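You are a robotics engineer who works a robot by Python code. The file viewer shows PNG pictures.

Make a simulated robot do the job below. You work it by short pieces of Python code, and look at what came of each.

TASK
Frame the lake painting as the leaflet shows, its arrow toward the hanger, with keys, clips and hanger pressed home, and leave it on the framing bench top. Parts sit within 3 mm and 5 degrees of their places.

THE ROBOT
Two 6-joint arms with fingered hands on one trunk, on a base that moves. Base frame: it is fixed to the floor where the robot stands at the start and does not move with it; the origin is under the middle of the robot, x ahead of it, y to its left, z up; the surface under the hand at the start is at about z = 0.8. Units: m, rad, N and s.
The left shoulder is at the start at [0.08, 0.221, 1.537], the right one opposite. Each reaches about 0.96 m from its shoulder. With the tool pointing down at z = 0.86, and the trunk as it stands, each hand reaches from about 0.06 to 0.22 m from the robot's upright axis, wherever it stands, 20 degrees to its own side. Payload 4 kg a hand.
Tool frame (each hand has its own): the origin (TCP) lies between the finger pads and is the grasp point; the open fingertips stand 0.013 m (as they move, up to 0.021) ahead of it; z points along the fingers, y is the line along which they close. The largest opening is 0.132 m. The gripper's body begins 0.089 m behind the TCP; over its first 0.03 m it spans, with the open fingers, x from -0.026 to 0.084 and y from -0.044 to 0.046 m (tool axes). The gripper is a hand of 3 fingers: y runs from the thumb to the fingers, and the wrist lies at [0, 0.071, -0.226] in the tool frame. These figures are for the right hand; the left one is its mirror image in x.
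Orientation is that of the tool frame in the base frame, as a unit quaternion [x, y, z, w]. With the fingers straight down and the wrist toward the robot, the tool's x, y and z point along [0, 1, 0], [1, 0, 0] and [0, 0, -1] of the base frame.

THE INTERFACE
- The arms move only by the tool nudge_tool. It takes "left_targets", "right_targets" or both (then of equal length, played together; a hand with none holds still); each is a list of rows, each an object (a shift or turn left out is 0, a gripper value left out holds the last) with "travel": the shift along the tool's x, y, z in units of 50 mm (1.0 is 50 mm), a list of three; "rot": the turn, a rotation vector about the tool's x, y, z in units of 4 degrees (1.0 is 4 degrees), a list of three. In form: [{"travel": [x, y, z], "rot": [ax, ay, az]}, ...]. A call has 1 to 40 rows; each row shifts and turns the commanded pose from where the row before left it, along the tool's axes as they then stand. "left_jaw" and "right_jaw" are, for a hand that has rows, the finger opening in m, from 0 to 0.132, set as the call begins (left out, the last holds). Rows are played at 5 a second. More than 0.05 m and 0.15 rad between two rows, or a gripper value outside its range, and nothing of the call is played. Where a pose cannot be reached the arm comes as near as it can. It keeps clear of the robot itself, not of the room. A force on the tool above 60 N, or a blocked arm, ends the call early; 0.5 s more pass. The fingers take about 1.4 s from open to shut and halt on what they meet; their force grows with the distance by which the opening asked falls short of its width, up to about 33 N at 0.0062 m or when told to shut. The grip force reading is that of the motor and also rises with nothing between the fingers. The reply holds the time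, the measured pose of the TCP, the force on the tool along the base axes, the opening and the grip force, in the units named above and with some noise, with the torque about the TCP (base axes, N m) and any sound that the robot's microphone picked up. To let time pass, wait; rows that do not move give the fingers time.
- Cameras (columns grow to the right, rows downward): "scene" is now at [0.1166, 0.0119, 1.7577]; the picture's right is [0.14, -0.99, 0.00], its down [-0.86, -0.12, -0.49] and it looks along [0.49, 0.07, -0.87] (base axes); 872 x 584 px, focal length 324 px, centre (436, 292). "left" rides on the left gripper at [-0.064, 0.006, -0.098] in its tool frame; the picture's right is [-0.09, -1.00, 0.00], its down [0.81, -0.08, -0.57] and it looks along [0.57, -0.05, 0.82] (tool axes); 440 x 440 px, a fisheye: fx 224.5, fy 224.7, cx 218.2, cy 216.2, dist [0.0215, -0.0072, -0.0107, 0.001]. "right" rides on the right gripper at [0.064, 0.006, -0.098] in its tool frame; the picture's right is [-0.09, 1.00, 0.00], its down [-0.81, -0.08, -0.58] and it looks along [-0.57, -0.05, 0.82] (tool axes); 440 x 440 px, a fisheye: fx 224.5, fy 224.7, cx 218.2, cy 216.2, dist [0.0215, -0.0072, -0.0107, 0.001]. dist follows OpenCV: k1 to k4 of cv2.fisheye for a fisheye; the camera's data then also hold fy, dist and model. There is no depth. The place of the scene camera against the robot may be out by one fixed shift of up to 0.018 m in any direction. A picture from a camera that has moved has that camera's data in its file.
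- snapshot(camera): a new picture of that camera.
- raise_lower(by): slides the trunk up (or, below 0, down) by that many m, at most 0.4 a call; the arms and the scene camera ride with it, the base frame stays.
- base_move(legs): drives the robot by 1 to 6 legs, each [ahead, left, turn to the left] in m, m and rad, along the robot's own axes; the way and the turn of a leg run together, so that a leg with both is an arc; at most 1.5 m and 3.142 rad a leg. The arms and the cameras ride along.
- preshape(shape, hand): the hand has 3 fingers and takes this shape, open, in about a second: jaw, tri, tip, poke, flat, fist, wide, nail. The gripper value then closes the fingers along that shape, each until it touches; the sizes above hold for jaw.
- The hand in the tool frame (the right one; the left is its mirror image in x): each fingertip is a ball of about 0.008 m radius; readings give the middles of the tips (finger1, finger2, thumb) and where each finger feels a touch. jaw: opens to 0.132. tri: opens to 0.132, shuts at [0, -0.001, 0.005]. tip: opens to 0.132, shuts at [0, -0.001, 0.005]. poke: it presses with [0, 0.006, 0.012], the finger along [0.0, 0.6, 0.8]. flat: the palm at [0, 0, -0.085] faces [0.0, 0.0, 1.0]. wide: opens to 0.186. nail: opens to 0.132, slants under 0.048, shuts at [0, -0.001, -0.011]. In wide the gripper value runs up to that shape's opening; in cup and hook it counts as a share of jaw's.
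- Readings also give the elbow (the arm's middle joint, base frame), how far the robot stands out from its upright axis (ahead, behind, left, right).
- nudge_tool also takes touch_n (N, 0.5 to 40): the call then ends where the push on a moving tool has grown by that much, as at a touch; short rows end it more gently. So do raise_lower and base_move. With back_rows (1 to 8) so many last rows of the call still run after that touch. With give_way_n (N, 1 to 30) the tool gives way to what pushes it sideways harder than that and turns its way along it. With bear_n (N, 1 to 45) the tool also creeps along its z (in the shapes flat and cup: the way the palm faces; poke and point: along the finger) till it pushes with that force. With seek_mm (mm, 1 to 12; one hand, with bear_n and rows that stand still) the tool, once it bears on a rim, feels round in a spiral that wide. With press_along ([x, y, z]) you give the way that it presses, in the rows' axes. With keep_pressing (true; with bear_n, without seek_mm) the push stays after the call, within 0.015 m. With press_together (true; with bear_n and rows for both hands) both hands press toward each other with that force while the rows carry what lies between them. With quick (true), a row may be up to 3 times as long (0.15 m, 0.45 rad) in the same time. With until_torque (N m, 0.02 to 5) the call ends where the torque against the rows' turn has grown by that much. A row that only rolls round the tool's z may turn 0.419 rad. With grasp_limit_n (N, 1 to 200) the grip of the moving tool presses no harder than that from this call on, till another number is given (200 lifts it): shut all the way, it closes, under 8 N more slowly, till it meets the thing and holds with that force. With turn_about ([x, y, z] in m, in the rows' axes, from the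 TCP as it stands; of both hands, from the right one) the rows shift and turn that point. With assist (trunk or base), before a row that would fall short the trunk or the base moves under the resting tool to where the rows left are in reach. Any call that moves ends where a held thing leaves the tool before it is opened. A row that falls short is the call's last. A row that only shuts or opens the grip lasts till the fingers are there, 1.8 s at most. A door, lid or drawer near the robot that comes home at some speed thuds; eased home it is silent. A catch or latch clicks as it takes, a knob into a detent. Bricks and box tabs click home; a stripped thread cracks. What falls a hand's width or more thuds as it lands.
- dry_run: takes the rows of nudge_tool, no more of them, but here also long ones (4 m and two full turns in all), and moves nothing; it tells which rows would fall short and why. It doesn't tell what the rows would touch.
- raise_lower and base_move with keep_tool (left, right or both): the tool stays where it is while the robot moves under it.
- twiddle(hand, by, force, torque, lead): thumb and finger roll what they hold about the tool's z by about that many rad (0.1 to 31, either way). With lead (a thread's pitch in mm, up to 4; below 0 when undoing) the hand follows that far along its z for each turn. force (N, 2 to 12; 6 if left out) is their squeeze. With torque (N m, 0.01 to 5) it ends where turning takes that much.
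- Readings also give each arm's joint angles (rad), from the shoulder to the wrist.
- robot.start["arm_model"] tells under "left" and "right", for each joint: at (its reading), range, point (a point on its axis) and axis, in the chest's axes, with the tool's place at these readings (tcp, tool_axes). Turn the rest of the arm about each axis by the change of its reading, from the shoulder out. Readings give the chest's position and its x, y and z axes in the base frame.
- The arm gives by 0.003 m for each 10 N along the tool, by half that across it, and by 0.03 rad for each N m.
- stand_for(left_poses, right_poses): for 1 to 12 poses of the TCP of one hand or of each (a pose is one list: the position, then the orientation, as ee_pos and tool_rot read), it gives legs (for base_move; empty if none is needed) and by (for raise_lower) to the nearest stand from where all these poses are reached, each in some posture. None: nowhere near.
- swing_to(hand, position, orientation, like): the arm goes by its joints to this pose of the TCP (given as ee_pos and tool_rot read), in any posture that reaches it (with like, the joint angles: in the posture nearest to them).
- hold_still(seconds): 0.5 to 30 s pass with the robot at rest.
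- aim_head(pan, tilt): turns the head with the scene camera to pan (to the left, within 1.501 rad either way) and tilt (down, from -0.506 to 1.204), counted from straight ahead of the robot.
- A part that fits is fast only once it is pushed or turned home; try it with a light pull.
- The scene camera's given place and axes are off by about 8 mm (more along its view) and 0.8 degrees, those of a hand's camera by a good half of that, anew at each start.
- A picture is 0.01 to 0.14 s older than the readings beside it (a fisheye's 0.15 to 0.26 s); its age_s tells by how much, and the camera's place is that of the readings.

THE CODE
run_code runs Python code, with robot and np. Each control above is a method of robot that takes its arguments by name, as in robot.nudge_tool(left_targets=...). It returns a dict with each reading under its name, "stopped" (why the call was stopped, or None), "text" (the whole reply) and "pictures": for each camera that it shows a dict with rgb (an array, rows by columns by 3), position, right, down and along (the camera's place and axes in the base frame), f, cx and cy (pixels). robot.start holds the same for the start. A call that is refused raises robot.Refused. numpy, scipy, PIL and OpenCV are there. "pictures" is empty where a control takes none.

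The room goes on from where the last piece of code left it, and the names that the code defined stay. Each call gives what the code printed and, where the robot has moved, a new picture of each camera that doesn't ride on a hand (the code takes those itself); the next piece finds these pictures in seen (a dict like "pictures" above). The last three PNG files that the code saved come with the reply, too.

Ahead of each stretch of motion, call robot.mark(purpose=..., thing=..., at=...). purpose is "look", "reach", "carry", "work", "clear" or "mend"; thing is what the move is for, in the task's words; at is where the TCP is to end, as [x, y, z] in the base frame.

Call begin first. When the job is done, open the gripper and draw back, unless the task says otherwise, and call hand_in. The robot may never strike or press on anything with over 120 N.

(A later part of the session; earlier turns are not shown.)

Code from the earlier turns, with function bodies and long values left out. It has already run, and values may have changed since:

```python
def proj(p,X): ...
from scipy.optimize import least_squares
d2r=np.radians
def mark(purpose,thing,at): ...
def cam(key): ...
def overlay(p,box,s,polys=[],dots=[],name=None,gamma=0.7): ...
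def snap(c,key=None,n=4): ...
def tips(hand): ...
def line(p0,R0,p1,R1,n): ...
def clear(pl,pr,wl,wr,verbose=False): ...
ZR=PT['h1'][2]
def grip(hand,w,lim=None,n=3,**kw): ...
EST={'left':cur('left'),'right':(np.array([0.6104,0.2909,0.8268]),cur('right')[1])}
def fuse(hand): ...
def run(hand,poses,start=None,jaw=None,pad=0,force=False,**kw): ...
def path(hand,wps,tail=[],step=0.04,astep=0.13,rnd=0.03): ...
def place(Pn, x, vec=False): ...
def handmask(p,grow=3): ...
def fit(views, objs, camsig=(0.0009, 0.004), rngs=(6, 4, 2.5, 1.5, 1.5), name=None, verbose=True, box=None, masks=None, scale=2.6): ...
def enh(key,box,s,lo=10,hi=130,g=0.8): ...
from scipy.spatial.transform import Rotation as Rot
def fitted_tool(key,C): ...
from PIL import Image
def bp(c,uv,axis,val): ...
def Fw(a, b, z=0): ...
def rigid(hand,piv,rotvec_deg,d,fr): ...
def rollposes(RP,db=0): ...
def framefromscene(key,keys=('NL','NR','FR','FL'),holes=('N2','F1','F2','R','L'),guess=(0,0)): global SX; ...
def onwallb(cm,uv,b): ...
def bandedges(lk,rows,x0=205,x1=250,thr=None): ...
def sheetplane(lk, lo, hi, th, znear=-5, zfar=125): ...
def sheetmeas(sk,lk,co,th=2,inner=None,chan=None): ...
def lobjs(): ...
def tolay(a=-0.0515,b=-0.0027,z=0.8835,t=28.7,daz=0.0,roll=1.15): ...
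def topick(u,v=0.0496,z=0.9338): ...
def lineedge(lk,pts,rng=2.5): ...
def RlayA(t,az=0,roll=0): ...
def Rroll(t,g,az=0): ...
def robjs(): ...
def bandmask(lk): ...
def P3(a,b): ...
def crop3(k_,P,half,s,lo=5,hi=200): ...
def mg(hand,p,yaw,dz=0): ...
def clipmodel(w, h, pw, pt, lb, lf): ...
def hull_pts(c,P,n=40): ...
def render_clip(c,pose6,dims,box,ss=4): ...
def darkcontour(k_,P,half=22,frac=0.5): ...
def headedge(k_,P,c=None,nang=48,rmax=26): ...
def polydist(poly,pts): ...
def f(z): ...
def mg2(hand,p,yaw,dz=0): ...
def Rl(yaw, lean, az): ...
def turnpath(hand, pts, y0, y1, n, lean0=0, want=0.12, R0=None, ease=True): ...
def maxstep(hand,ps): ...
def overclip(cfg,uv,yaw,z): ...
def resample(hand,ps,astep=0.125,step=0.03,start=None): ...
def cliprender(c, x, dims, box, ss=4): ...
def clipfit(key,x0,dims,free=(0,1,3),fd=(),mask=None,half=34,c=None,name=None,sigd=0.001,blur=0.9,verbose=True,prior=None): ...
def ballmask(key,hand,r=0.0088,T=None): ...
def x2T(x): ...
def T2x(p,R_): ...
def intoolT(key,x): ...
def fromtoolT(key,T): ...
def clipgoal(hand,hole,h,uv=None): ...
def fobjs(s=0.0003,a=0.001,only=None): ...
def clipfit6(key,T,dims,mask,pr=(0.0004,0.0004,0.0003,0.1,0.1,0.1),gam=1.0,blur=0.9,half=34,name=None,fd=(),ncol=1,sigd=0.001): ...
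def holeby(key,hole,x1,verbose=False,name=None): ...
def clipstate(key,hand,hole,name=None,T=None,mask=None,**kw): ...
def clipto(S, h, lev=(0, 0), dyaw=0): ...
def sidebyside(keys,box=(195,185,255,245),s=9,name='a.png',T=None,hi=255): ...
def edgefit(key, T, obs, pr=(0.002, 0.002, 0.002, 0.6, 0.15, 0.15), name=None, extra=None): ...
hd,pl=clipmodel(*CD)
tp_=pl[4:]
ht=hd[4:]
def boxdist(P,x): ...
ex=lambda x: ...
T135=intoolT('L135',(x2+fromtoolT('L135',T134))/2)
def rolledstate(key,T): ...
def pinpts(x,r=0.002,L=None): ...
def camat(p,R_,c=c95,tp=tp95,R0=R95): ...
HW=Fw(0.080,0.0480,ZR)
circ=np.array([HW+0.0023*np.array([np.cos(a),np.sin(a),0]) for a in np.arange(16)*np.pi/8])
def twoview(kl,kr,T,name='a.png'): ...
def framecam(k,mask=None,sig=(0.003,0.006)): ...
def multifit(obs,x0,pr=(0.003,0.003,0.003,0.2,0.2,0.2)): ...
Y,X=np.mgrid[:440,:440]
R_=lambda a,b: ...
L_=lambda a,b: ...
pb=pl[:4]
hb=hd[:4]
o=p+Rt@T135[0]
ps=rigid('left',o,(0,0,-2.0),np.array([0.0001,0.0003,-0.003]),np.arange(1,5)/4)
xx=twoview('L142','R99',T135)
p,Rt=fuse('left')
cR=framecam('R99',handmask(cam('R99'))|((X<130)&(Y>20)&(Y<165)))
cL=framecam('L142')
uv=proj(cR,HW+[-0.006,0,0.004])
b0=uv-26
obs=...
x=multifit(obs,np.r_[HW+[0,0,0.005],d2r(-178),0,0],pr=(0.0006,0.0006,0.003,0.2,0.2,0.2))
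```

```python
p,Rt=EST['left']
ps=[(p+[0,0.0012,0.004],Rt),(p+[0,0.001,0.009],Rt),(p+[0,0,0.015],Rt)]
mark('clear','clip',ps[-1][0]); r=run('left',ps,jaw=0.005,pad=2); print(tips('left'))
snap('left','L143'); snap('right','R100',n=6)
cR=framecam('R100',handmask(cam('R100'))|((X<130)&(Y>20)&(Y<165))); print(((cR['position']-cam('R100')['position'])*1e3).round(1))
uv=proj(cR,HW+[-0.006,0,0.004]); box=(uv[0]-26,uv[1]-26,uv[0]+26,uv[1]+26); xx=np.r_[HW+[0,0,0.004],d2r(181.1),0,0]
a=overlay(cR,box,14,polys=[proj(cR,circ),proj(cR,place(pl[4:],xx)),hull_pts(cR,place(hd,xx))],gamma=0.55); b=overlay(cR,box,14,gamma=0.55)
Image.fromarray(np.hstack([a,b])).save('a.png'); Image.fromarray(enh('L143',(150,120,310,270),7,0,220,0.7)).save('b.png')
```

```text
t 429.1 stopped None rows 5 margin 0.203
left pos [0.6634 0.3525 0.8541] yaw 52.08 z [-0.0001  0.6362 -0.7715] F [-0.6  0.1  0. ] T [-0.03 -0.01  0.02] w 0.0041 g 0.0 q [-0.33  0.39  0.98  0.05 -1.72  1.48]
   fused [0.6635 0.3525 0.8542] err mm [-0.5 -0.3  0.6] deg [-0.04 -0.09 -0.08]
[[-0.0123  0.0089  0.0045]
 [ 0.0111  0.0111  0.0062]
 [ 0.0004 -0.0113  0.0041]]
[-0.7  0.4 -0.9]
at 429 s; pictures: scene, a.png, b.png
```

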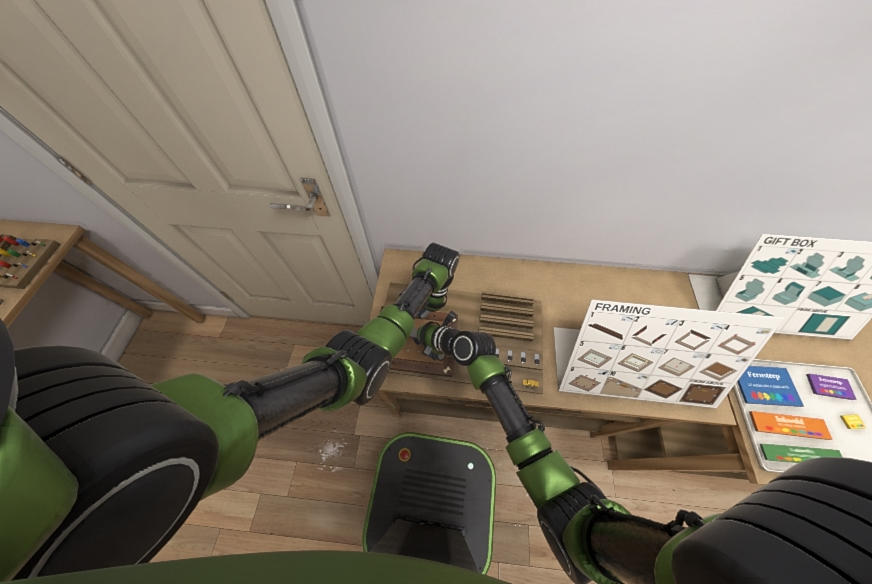

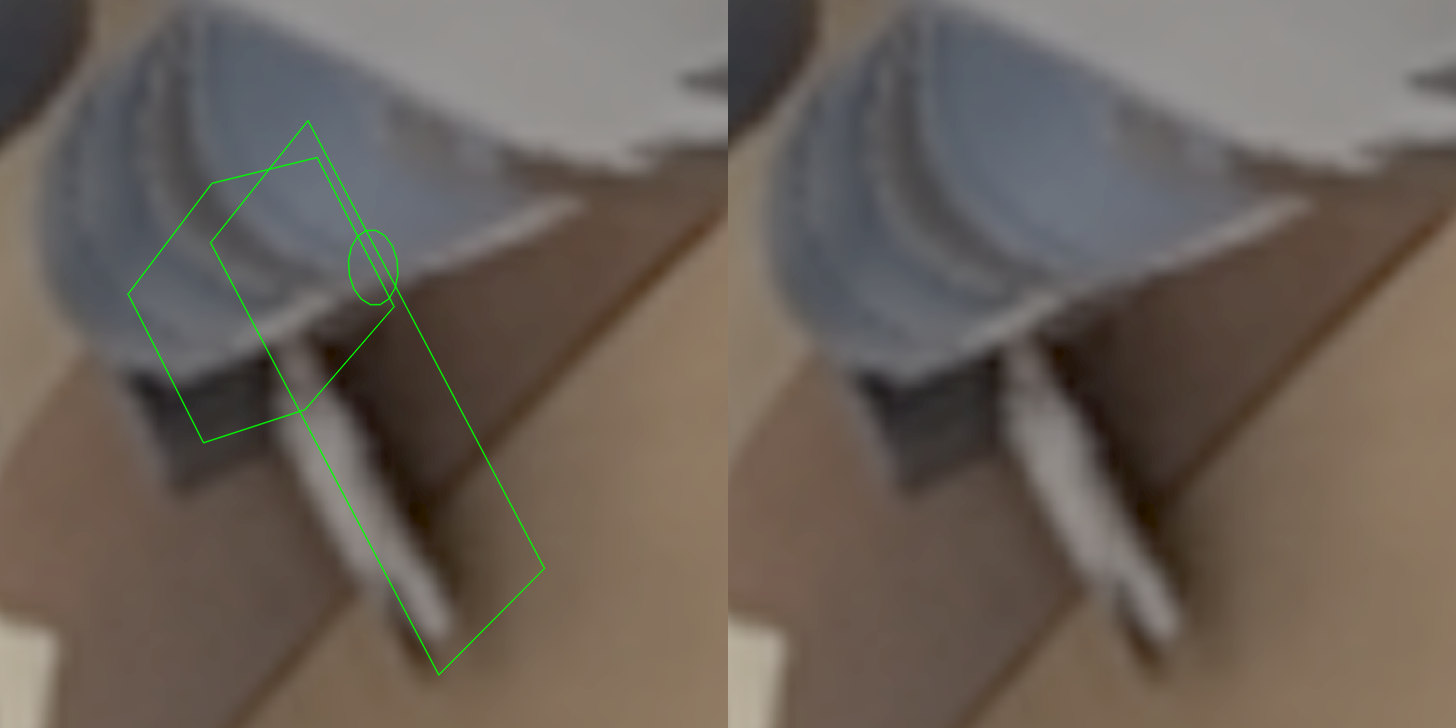

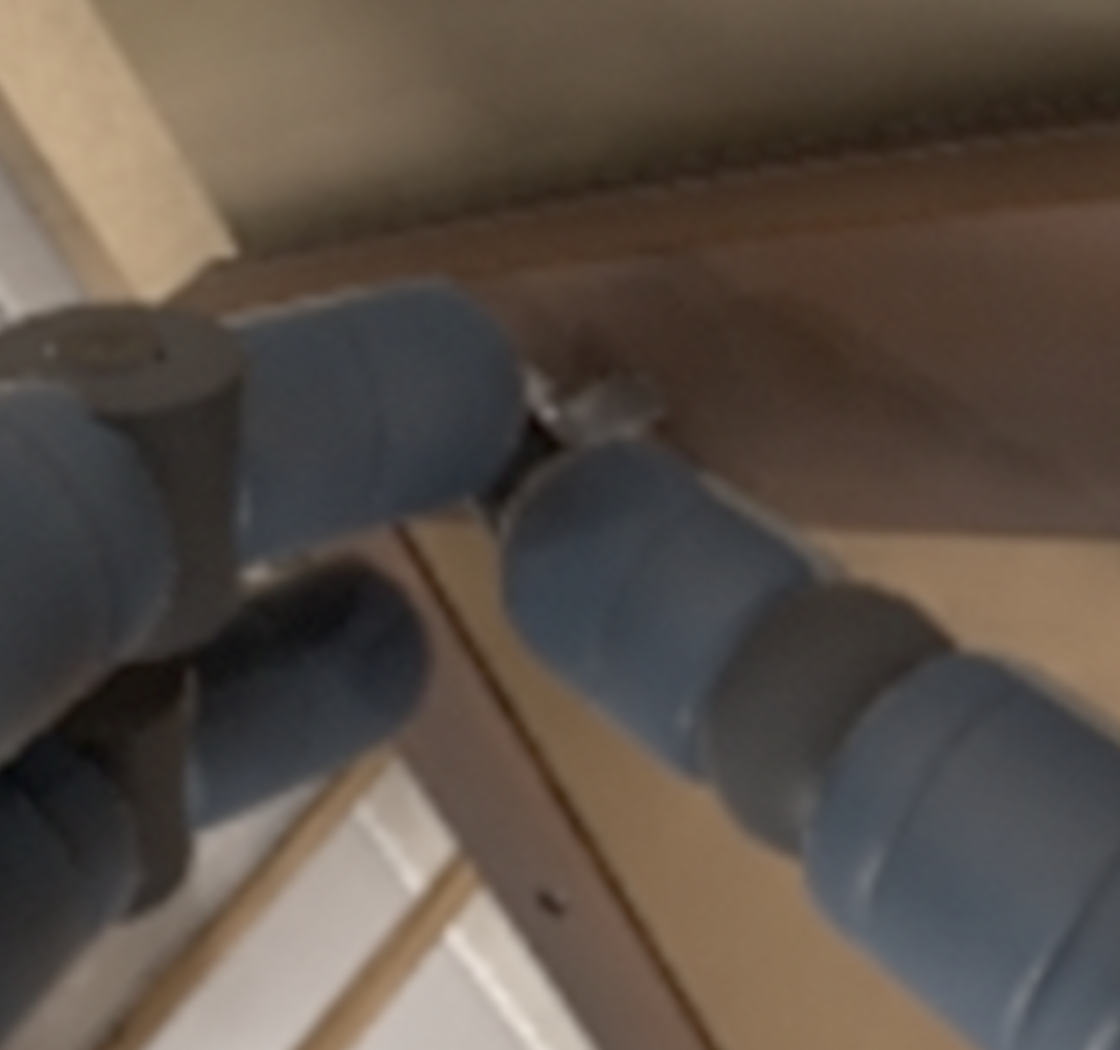

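```python
snap('left','L144',n=8); cL=framecam('L144'); print(((cL['position']-cam('L144')['position'])*1e3).round(1))
b0=uv-26
obs=[(cR,(tp_[0]+pb[0])/2,(tp_[0]+pb[0])/2,R_(1165,640)),(cR,ht[1],ht[1],R_(905,492)),(cR,ht[0],ht[1],R_(865,410)),(cR,hb[1],ht[1],R_(960,465)),(cR,tp_[1],tp_[2],R_(1025,490)),(cR,pb[0],pb[3],R_(1095,450))]
x=multifit(obs,np.r_[HW+[0,0.003,0.006],d2r(-179),d2r(25),0],pr=(0.001,0.002,0.002,0.2,0.3,0.2)); print(((x[:3]-HW)*1e3).round(1),np.degrees(x[3:]).round(1))
def drawclip(c,x,P,half=26,s=14):
    uv=proj(c,P); box=(uv[0]-half,uv[1]-half,uv[0]+half,uv[1]+half)
    a=overlay(c,box,s,polys=[proj(c,circ),hull_pts(c,pinpts(x,0.0025,0.0085)),proj(c,place(pl[4:],x)),hull_pts(c,place(hd,x))],gamma=0.55); b=overlay(c,box,s,gamma=0.55); return np.hstack([a,b]),np.array(box[:2])
im,bR=drawclip(cR,x,HW+[-0.006,0,0.004]); Image.fromarray(im).save('a.png')
im,bL=drawclip(cL,x,HW+[-0.002,0.002,0.006],half=24,s=16); Image.fromarray(im).save('b.png'); print(bL)
```

```text
[-0.9  2.5 -0.5]
res [-0.3 -0.8 -1.5  1.5  2.3 -0.4 -3.   3.3 -0.2 -0.3  0.8 -0.   0.5  0.1] sd [0.54 1.32 1.04] [1.3 1.3 2.1]
[-0.2  2.5  7.6] [-179.3   33.4    1.1]
[209.7153 161.5948]
at 429 s; pictures: a.png, b.png
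```

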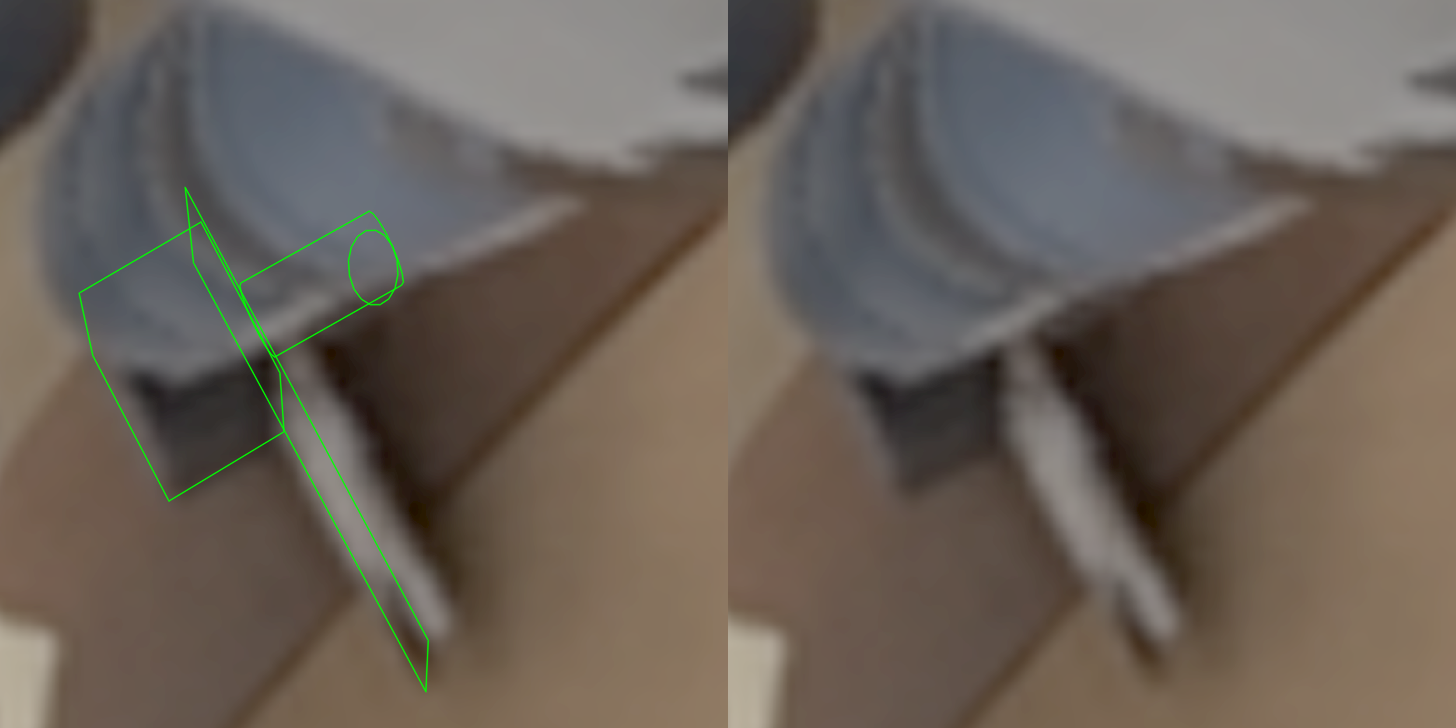

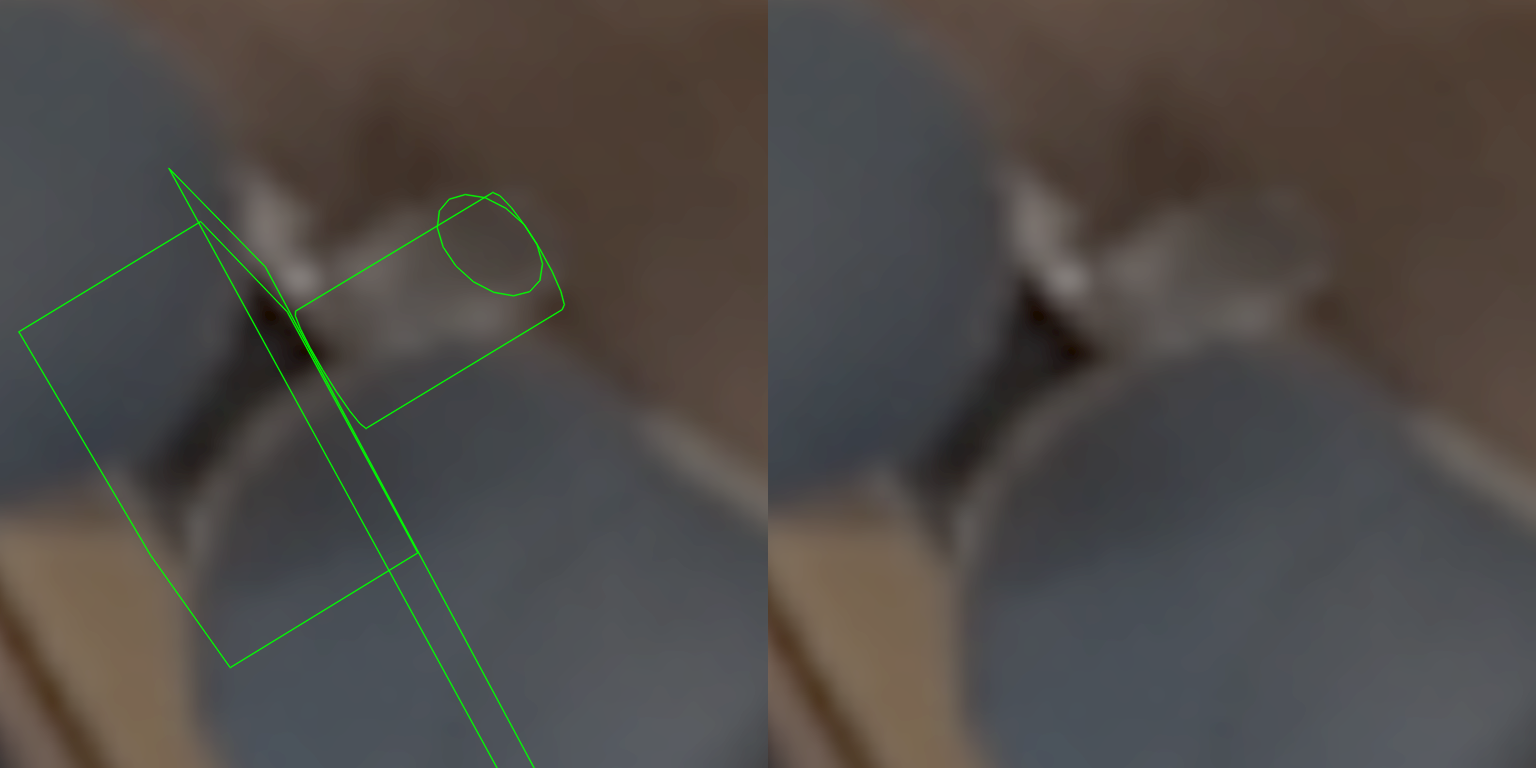

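```python
dL=cL['position']-cam('L144')['position']; Hr=HW-[dL[0]+0.0005,dL[1]-0.0005,0]; print(Hr)
p,Rt=EST['left']
g,Rg=overclip('left_far',Hr[:2]+[0,0.007],181.1-117.5,0.8595)
ps=path('left',[(p+[0,0.003,0.008],Rot.from_matrix([Rt,Rt,Rt,Rg]).mean().as_matrix()),((p+g)/2+[0,0,0.008],Rot.from_matrix([Rt,Rg,Rg]).mean().as_matrix()),(g,Rg)],astep=0.11,rnd=0.005)
for a,b in ps: print(a.round(4),[(a+b@t).round(4) for t in np.array([[0.0003,-0.018,0.0038],[0.0003,-0.02,0.0145]])])
clear(ps,[EST['right']]*len(ps),0.017,0.028); print(maxstep('left',ps))
mark('mend','clip',g); r=run('left',ps,jaw=0.017,pad=3); print(tips('left'))
snap('left','L145',n=6); snap('right','R101',n=6)
cR=framecam('R101',handmask(cam('R101'))|((X<104)&(Y>60)&(Y<165))); cL=framecam('L145'); print(((cL['position']-cam('L145')['position'])*1e3).round(1))
im,bR=drawclip(cR,x,HW+[-0.006,0,0.004]); Image.fromarray(im).save('a.png')
im,bL=drawclip(cL,x,HW+[-0.004,0.004,0.006],half=26,s=15); Image.fromarray(im).save('b.png'); print(bL,bR)
```

```text
[0.6586 0.3627 0.8238]
[0.6639 0.3546 0.8583] [array([0.6546, 0.344 , 0.8465]), array([0.6536, 0.3485, 0.8367])]
[0.6639 0.3562 0.8619] [array([0.6548, 0.3444, 0.8511]), array([0.6538, 0.3481, 0.8409])]
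[0.6639 0.3576 0.8629] [array([0.655 , 0.3448, 0.8532]), array([0.654 , 0.3474, 0.8427])]
[0.664  0.359  0.8638] [array([0.6552, 0.3452, 0.8554]), array([0.6543, 0.3468, 0.8446])]
[0.664  0.3608 0.8639] [array([0.6554, 0.3462, 0.8567]), array([0.6545, 0.3468, 0.8459])]
[0.664  0.3639 0.8617] [array([0.6556, 0.3487, 0.8559]), array([0.6548, 0.3482, 0.845 ])]
[0.664  0.367  0.8595] [array([0.6558, 0.3512, 0.8551]), array([0.6551, 0.3497, 0.8443])]
clear: arms 0.034 sheetsL 0.105 sheetsR 0.063 leaflet 0.209 lowL 0.838 lowR 0.842
(0.095, np.float64(0.005))
t 431.9 stopped None rows 10 margin 0.22
left pos [0.6645 0.3668 0.8589] yaw 63.81 z [ 0.0151  0.0372 -0.9992] F [ 0.7 -0.4 -0.1] T [ 0.06 -0.01  0.01] w 0.0172 g 0.0 q [ 0.    0.26  1.25  0.6  -1.79  1.16]
   fused [0.6641 0.3663 0.859 ] err mm [ 0.1 -0.8 -0.5] deg [ 0.34 -0.05  0.24]
[[-0.0127  0.0161  0.0059]
 [ 0.0122  0.0157  0.0055]
 [-0.0001 -0.0172  0.0042]]
[ 0.1  4.7 -0.5]
[202.9827 164.7541] [55.7639 84.4015]
at 432 s; pictures: scene, a.png, b.png
```

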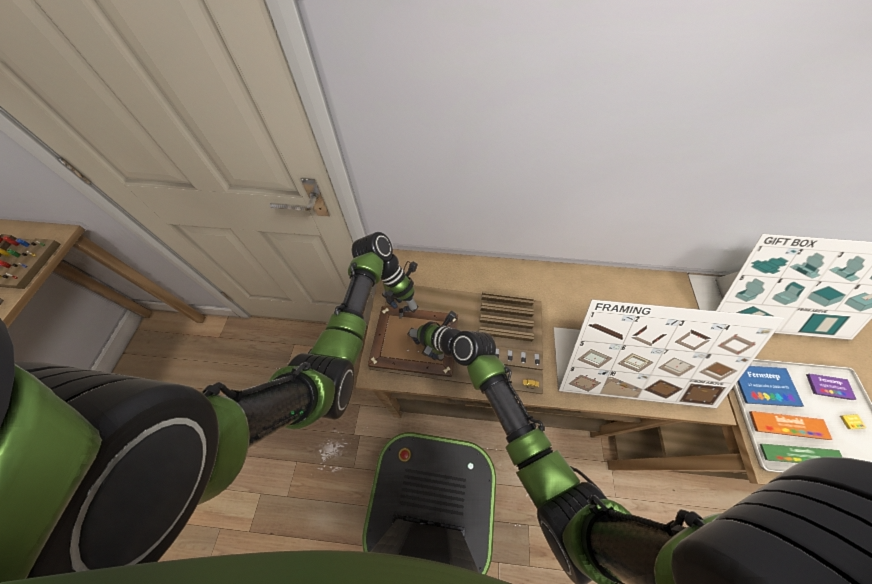

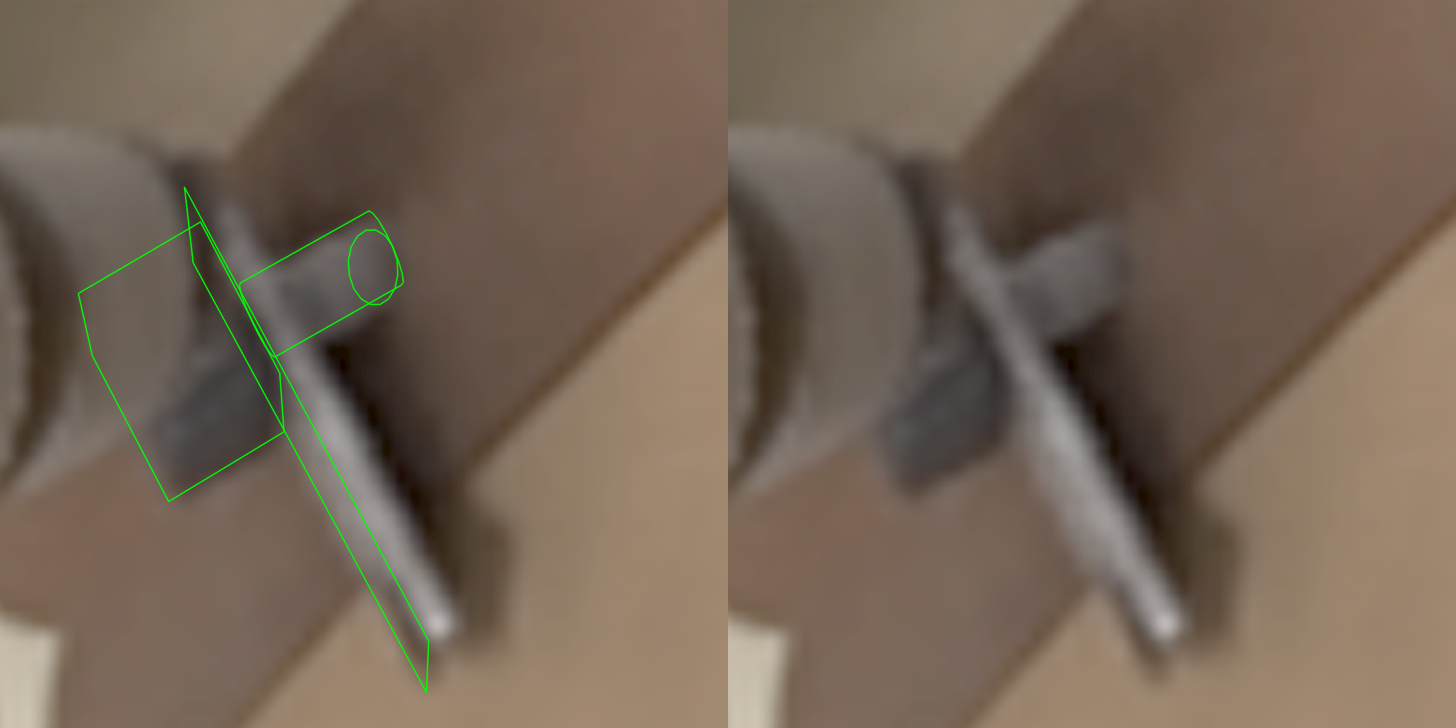

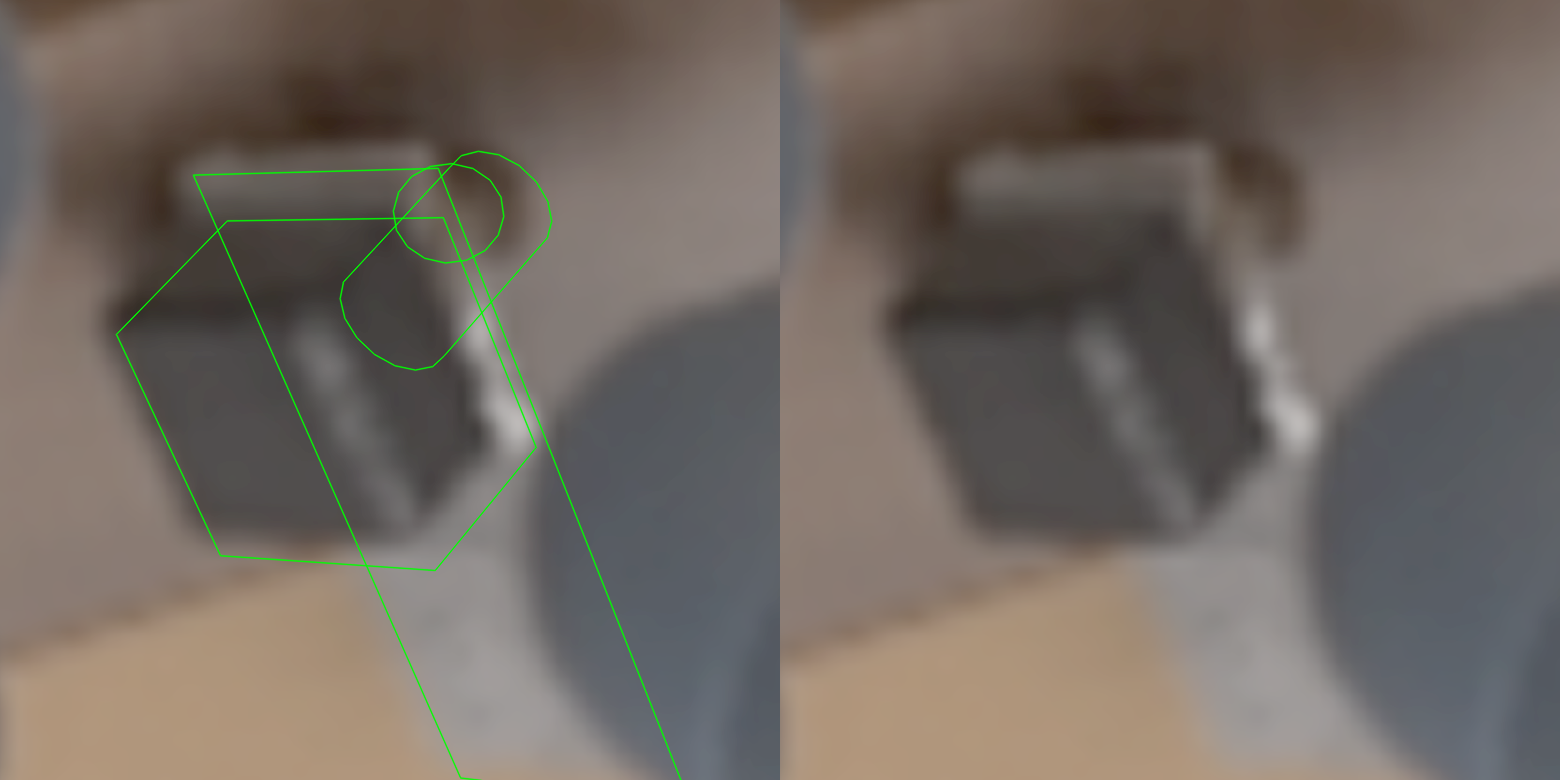

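```python
L2=lambda a,b:bL+np.array([a-780,b])/15; R2=lambda a,b:bR+np.array([a-728,b])/14
obs=[(cL,pb[2],pb[3],L2(1000,150)),(cL,pb[2],pb[3],L2(1190,143)),(cL,ht[1],ht[2],L2(930,430)),(cL,ht[0],ht[1],L2(1010,543)),(cL,ht[0],ht[1],L2(1170,548)),(cL,ht[0],hb[0],L2(1235,495)),(cL,tp_[1],tp_[2],L2(1165,660)),(cL,ht[3],ht[0],L2(1150,430)),
     (cR,(tp_[0]+pb[0])/2,(tp_[0]+pb[0])/2,R2(1168,632)),(cR,ht[1],ht[1],R2(910,497)),(cR,hb[1],ht[1],R2(965,467)),(cR,(tp_[3]+pb[3])/2,(tp_[0]+pb[0])/2,R2(985,290)),(cR,tp_[3],tp_[3],R2(950,205))]
x=multifit(obs,x,pr=(0.003,0.003,0.003,0.2,0.3,0.2)); print(((x[:3]-HW)*1e3).round(1),np.degrees(x[3:]).round(1))
print('head top',((place(ht,x)-HW)*1e3).round(1),'plate',((place(pb,x)-HW)*1e3).round(1))
tpf,Rtf=fitted_tool('L145',{'L145':cL}); print('tcp rel hole',((tpf-HW)*1e3).round(1),[((tpf+Rtf@t-HW)*1e3).round(1) for t in tips('left')])
im,_=drawclip(cL,x,HW+[-0.004,0.004,0.006],half=26,s=15); Image.fromarray(im).save('b.png')
for k,c_ in(('L145',cL),('R101',cR)):
    A=np.array([bp(cam(k),proj(c_,Fw(a,b,ZR)),2,ZR) for a,b in((0,0),(0.05,0),(0,0.05))]); print(k,A[0],np.degrees(np.arctan2(*(A[1]-A[0])[1::-1])),np.degrees(np.arctan2(*(A[2]-A[0])[1::-1]))-90)
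```

```text
res [-0.3  0.7  0.1 -0.  -0.1 -0.5 -0.1 -0.9  0.5  1.7 -0.1  1.   0.8  2.  -2.1 -2.9 -0.1  0.3 -0.7 -0.  -0.1 -0.2] sd [0.15 0.18 0.21] [0.8 1.1 1.1]
[-0.4  3.5  5.6] [-179.7   32.    -1.1]
head top [[-5.6  3.6 16.1]
 [-5.8 12.8 10.4]
 [ 5.  12.8 10.2]
 [ 5.2  3.7 15.9]] plate [[-24.4  -1.8   9.3]
 [-24.5   8.6   2.8]
 [  7.1   8.7   2.2]
 [  7.3  -1.6   8.7]]
tcp rel hole [ 5.6  5.4 34.7] [array([24.2, 14.5, 29.4]), array([ 1.6, 25. , 29.8]), array([ -1.8, -10. ,  29.9])]
L145 [0.5784 0.3111 0.8238] 0.9877465329473402 1.23656230293534
R101 [0.5802 0.314  0.8238] 1.0415431949413259 0.8765157038223634
at 432 s; pictures: b.png
```

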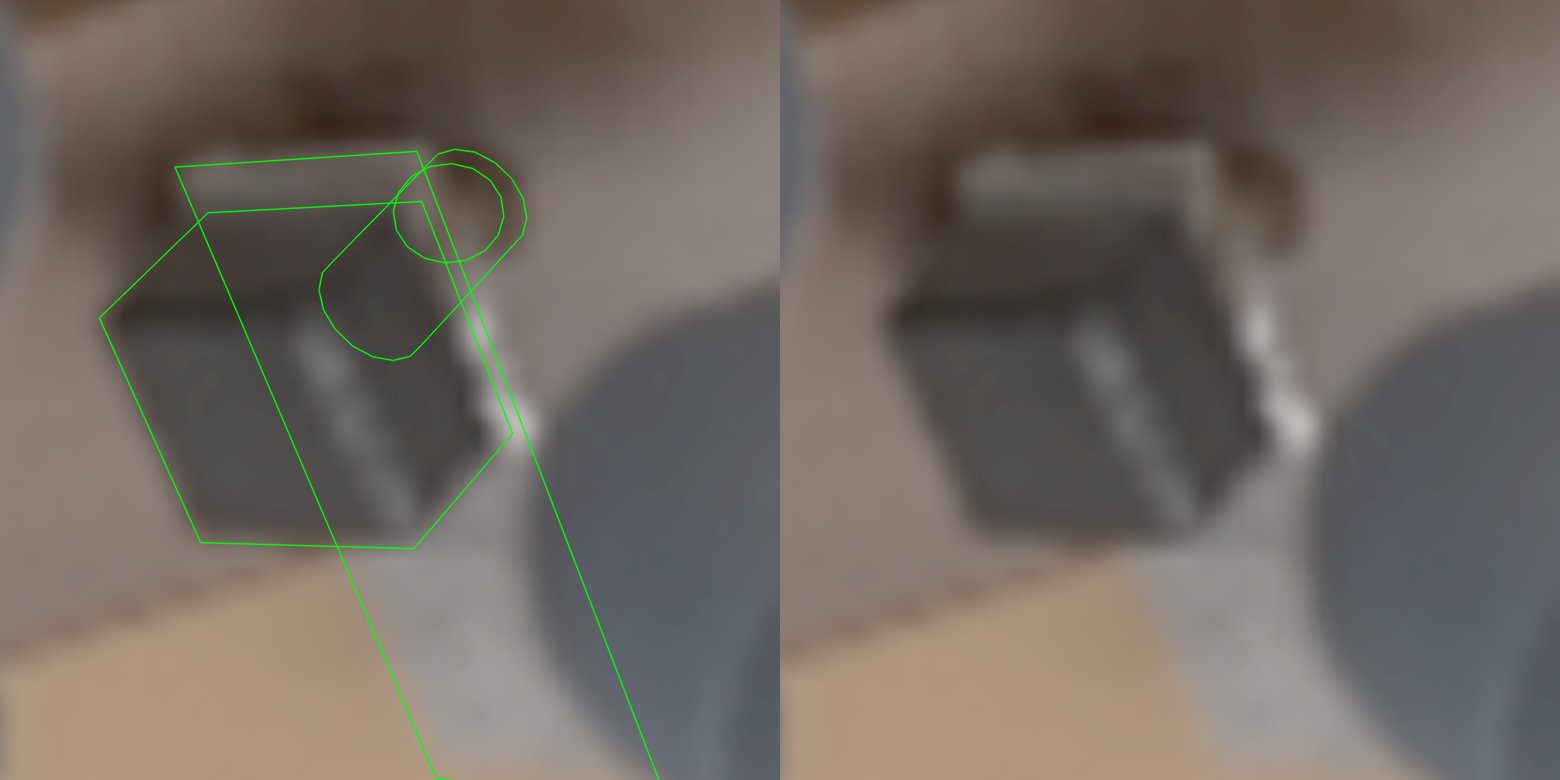

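```python
p,Rt=EST['left']; q=p+[-0.0014,-0.0016,0]
ps=[(q+[0,0,-0.006],Rt),(q+[0,0,-0.013],Rt),(q+[0,0,-0.0172],Rt)]
mark('mend','clip',q+[0,-0.0102,-0.0152])
ps+=[(q+[0,-a*1e-3,(-17.2+b)*1e-3],Rt) for a,b in((2,0),(3.6,0.4),(5.2,1.0),(6.8,1.5),(8.4,1.9),(9.8,2.0))]
r=run('left',ps,pad=3); print(tips('left'))
def look2(kl,kr,x,P=None):
    global cL,cR,bL,bR
    snap('left',kl,n=6); snap('right',kr,n=6); Y,X=np.mgrid[:440,:440]
    cR=framecam(kr,handmask(cam(kr))|((X<104)&(Y>60)&(Y<165))); cL=framecam(kl); print('cam d',((cL['position']-cam(kl)['position'])*1e3).round(1),((cR['position']-cam(kr)['position'])*1e3).round(1))
    im,bR=drawclip(cR,x,HW+[-0.006,0,0.004]); Image.fromarray(im).save('a.png')
    im,bL=drawclip(cL,x,HW+[-0.006,0.0,0.006],half=26,s=15); Image.fromarray(im).save('b.png')
    tpf,Rtf=fitted_tool(kl,{kl:cL}); print('tcp rel hole',((tpf-HW)*1e3).round(1),[((tpf+Rtf@t-HW)*1e3).round(1) for t in tips('left')])
CD=np.array([10.3,8.9,12.2,1.2,7.4,24.05])*1e-3; hd,pl=clipmodel(*CD); tp_=pl[4:]; ht=hd[4:]; pb=pl[:4]; hb=hd[:4]
look2('L146','R102',np.r_[HW+[0,0,0.004],d2r(181.1),0,0])
```

```text
t 434.3 stopped None rows 12 margin 0.24
left pos [0.6607 0.3536 0.8444] yaw 63.81 z [ 0.0151  0.0372 -0.9992] F [-0.  -0.4  0. ] T [ 0.01 -0.    0.02] w 0.0171 g 0.1 q [-0.02  0.26  1.2   0.6  -1.74  1.16]
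   fused [0.6619 0.354  0.8449] err mm [-0.7 -1.5  0.6] deg [-0.02  0.04 -0.04]
[[-0.0127  0.0161  0.0059]
 [ 0.0115  0.0168  0.0057]
 [-0.0001 -0.0172  0.0042]]
cam d [-1.6  3.2 -1.7] [-0.4  0.1 -1.3]
tcp rel hole [ 3.3 -7.3 19.7] [array([21.9,  1.8, 14.4]), array([ 0.5, 13.1, 14.7]), array([ -4.1, -22.6,  14.8])]
at 434 s; pictures: scene, a.png, b.png
```

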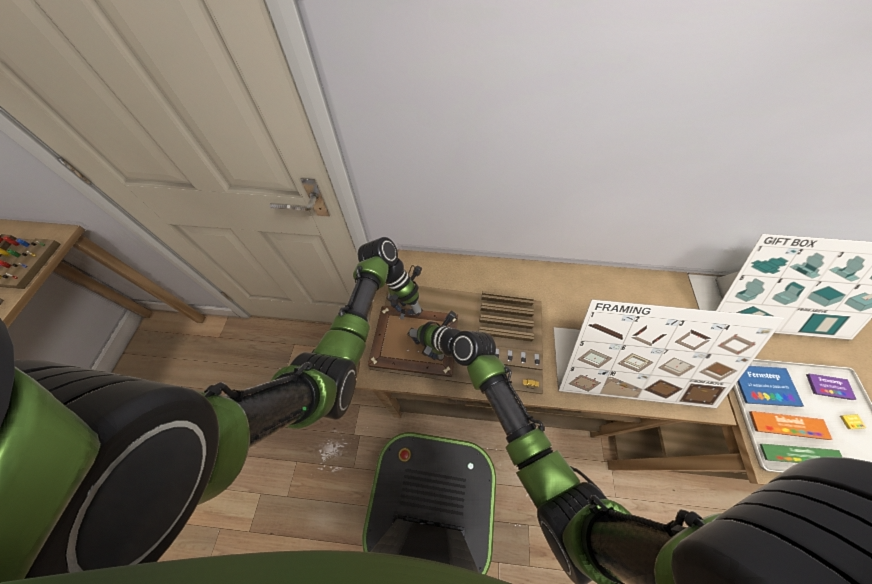

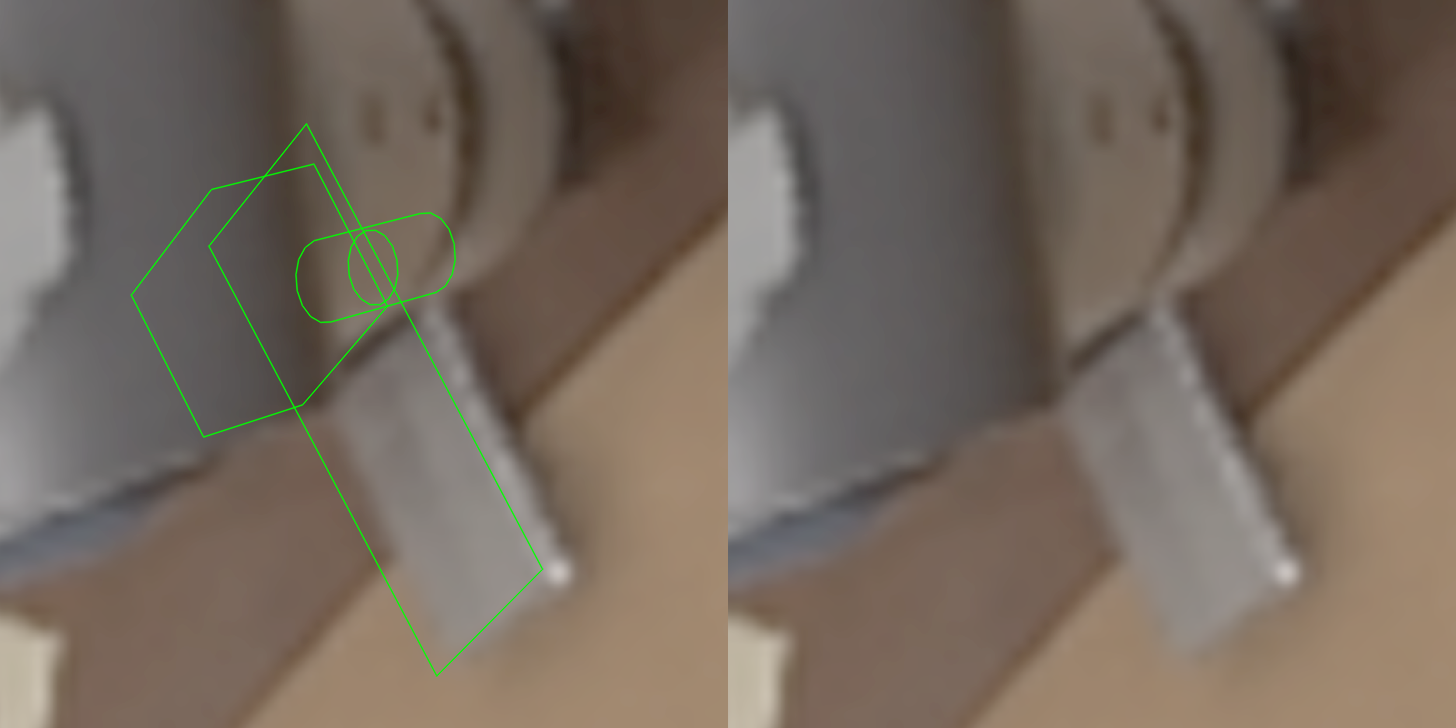

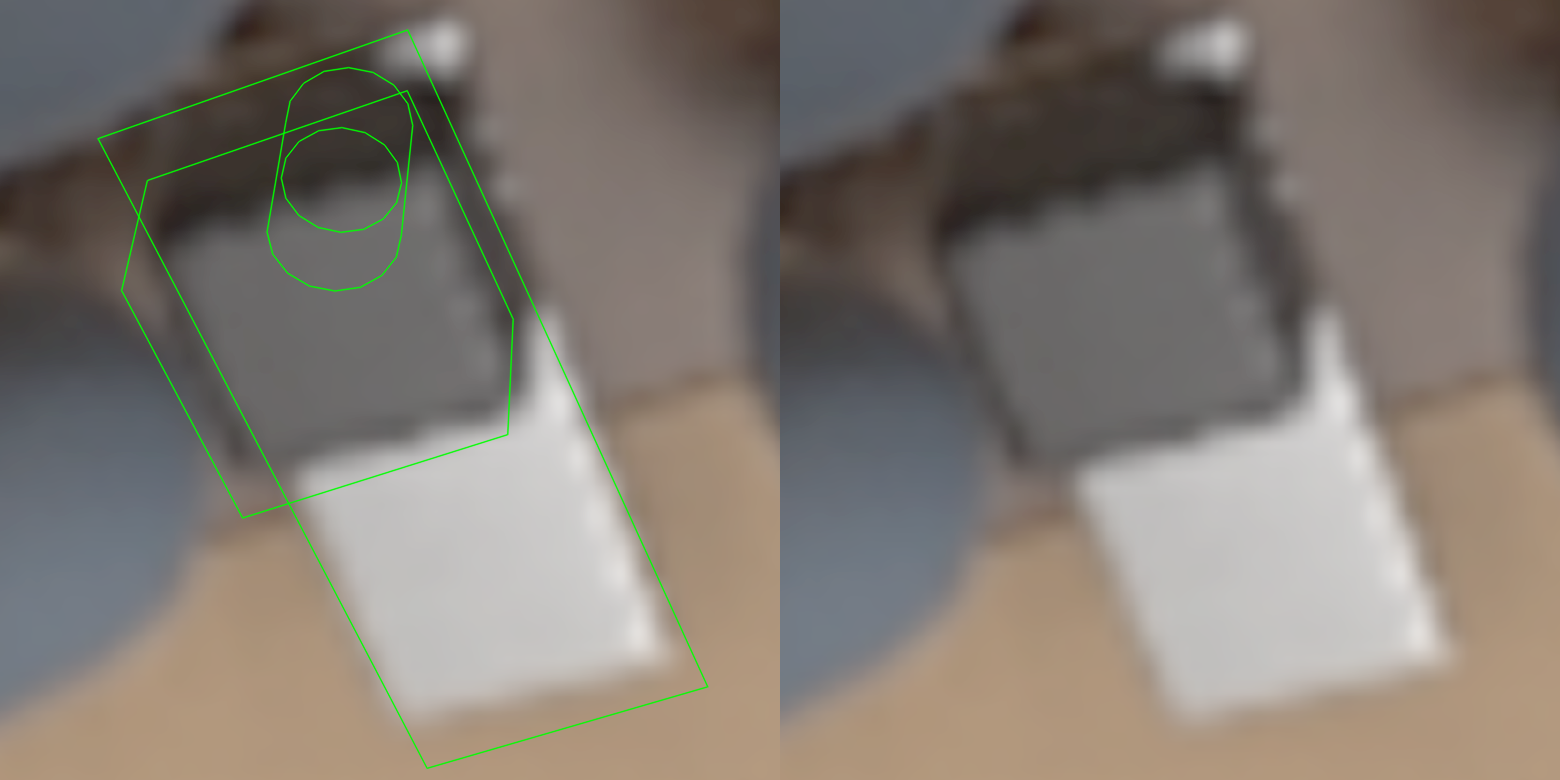

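```python
L2=lambda a,b:bL+np.array([a-780,b])/15; R2=lambda a,b:bR+np.array([a-728,b])/14
obs=[(cL,tp_[1],tp_[0],L2(1210,722)),(cL,tp_[1],tp_[0],L2(1430,672)),(cL,tp_[1],tp_[2],L2(1085,505)),(cL,tp_[1],tp_[2],L2(1170,700)),(cL,tp_[0],tp_[3],L2(1448,640)),(cL,tp_[0],tp_[3],L2(1360,400)),(cL,ht[0],ht[1],L2(1100,462)),(cL,ht[0],ht[1],L2(1280,418)),(cL,ht[1],ht[2],L2(965,340)),(cL,pb[3],pb[3],L2(1245,25)),
     (cR,(tp_[0]+pb[0])/2,(tp_[0]+pb[0])/2,R2(1292,578)),(cR,tp_[1],tp_[2],R2(1110,520)),(cR,hb[0],hb[1],R2(1105,348)),(cR,(tp_[3]+pb[3])/2,(tp_[0]+pb[0])/2,R2(1200,385))]
x=multifit(obs,np.r_[HW+[0,0,0.002],d2r(178),0,0],pr=(0.001,0.001,0.003,0.2,0.3,0.2)); print(((x[:3]-HW)*1e3).round(1),np.degrees(x[3:]).round(1))
im,_=drawclip(cL,x,HW+[-0.006,0.0,0.006],half=26,s=15); Image.fromarray(im).save('b.png')
```

```text
res [ 0.6 -1.5 -0.1  0.8  0.4 -0.6  0.7  2.3  0.2 -1.1 -3.3  0.7  0.2 -0.7 -0.5  0.6 -0.2 -0.9  0.1 -0.2  0.2  0.2] sd [0.16 0.15 0.27] [0.5 1.3 0.7]
[-0.2 -0.9  2.2] [175.8   3.7   1.8]
at 434 s; pictures: b.png
```

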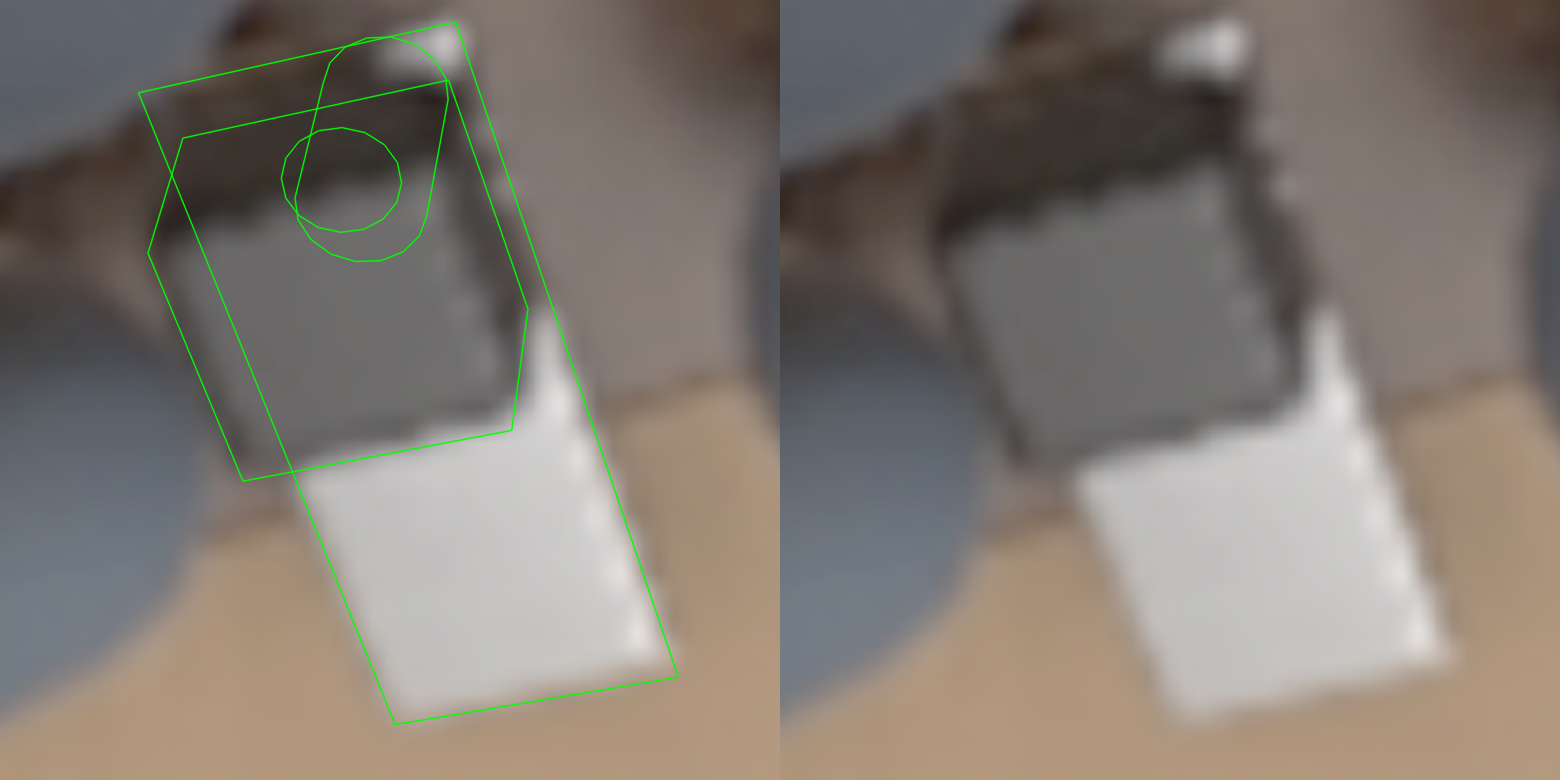

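```python
p,Rt=EST['left']; q=p+[0.0006,0.0030,-0.0032]; print(p,fuse('left')[0])
q=fuse('left')[0]+[0.0015,0.0040,-0.0034]
mark('reach','clip',q); run('left',line(p,Rt,q,Rt,2),pad=0)
grip('left',0.0,lim=6,n=3)
look2('L147','R103',np.r_[HW+[0,0,0.002],d2r(181.1),0,0])
```

```text
[0.6625 0.3554 0.8443] [0.6619 0.354  0.8449]
t 435.1 stopped None rows 2 margin 0.279
left pos [0.6629 0.358  0.8421] yaw 63.81 z [ 0.0151  0.0372 -0.9992] F [-0.6 -0.5 -0.1] T [ 0.02 -0.    0.03] w 0.0171 g 0.1 q [-0.02  0.27  1.18  0.6  -1.73  1.15]
   fused [0.6631 0.358  0.8425] err mm [-0.3 -0.1  1.1] deg [-0.01 -0.04  0.01]
t 436.6 stopped None
  | left_touch: [-, [0.0088, 0.0087, 0.007], [0.003, -0.0018, 0.0051]]
left pos [0.6626 0.3578 0.8418] yaw 63.81 z [ 0.0151  0.0372 -0.9992] F [-0.9 -0.8  0.5] T [ 0.01 -0.01  0.03] w 0.003 g 6.3 q [-0.02  0.27  1.18  0.6  -1.73  1.15]
   tips [[-0.0121, 0.0039, 0.0044], [0.0123, 0.014, 0.0055], [0.0003, -0.0066, 0.0037]]
cam d [-1.1  3.  -2.2] [-0.4  0.3 -1.3]
tcp rel hole [ 3.5 -4.3 16.6] [array([16.2, -6. , 12.3]), array([-1.3, 13.8, 11.6]), array([  0.4, -10. ,  12.6])]
at 437 s; pictures: scene, a.png, b.png
```

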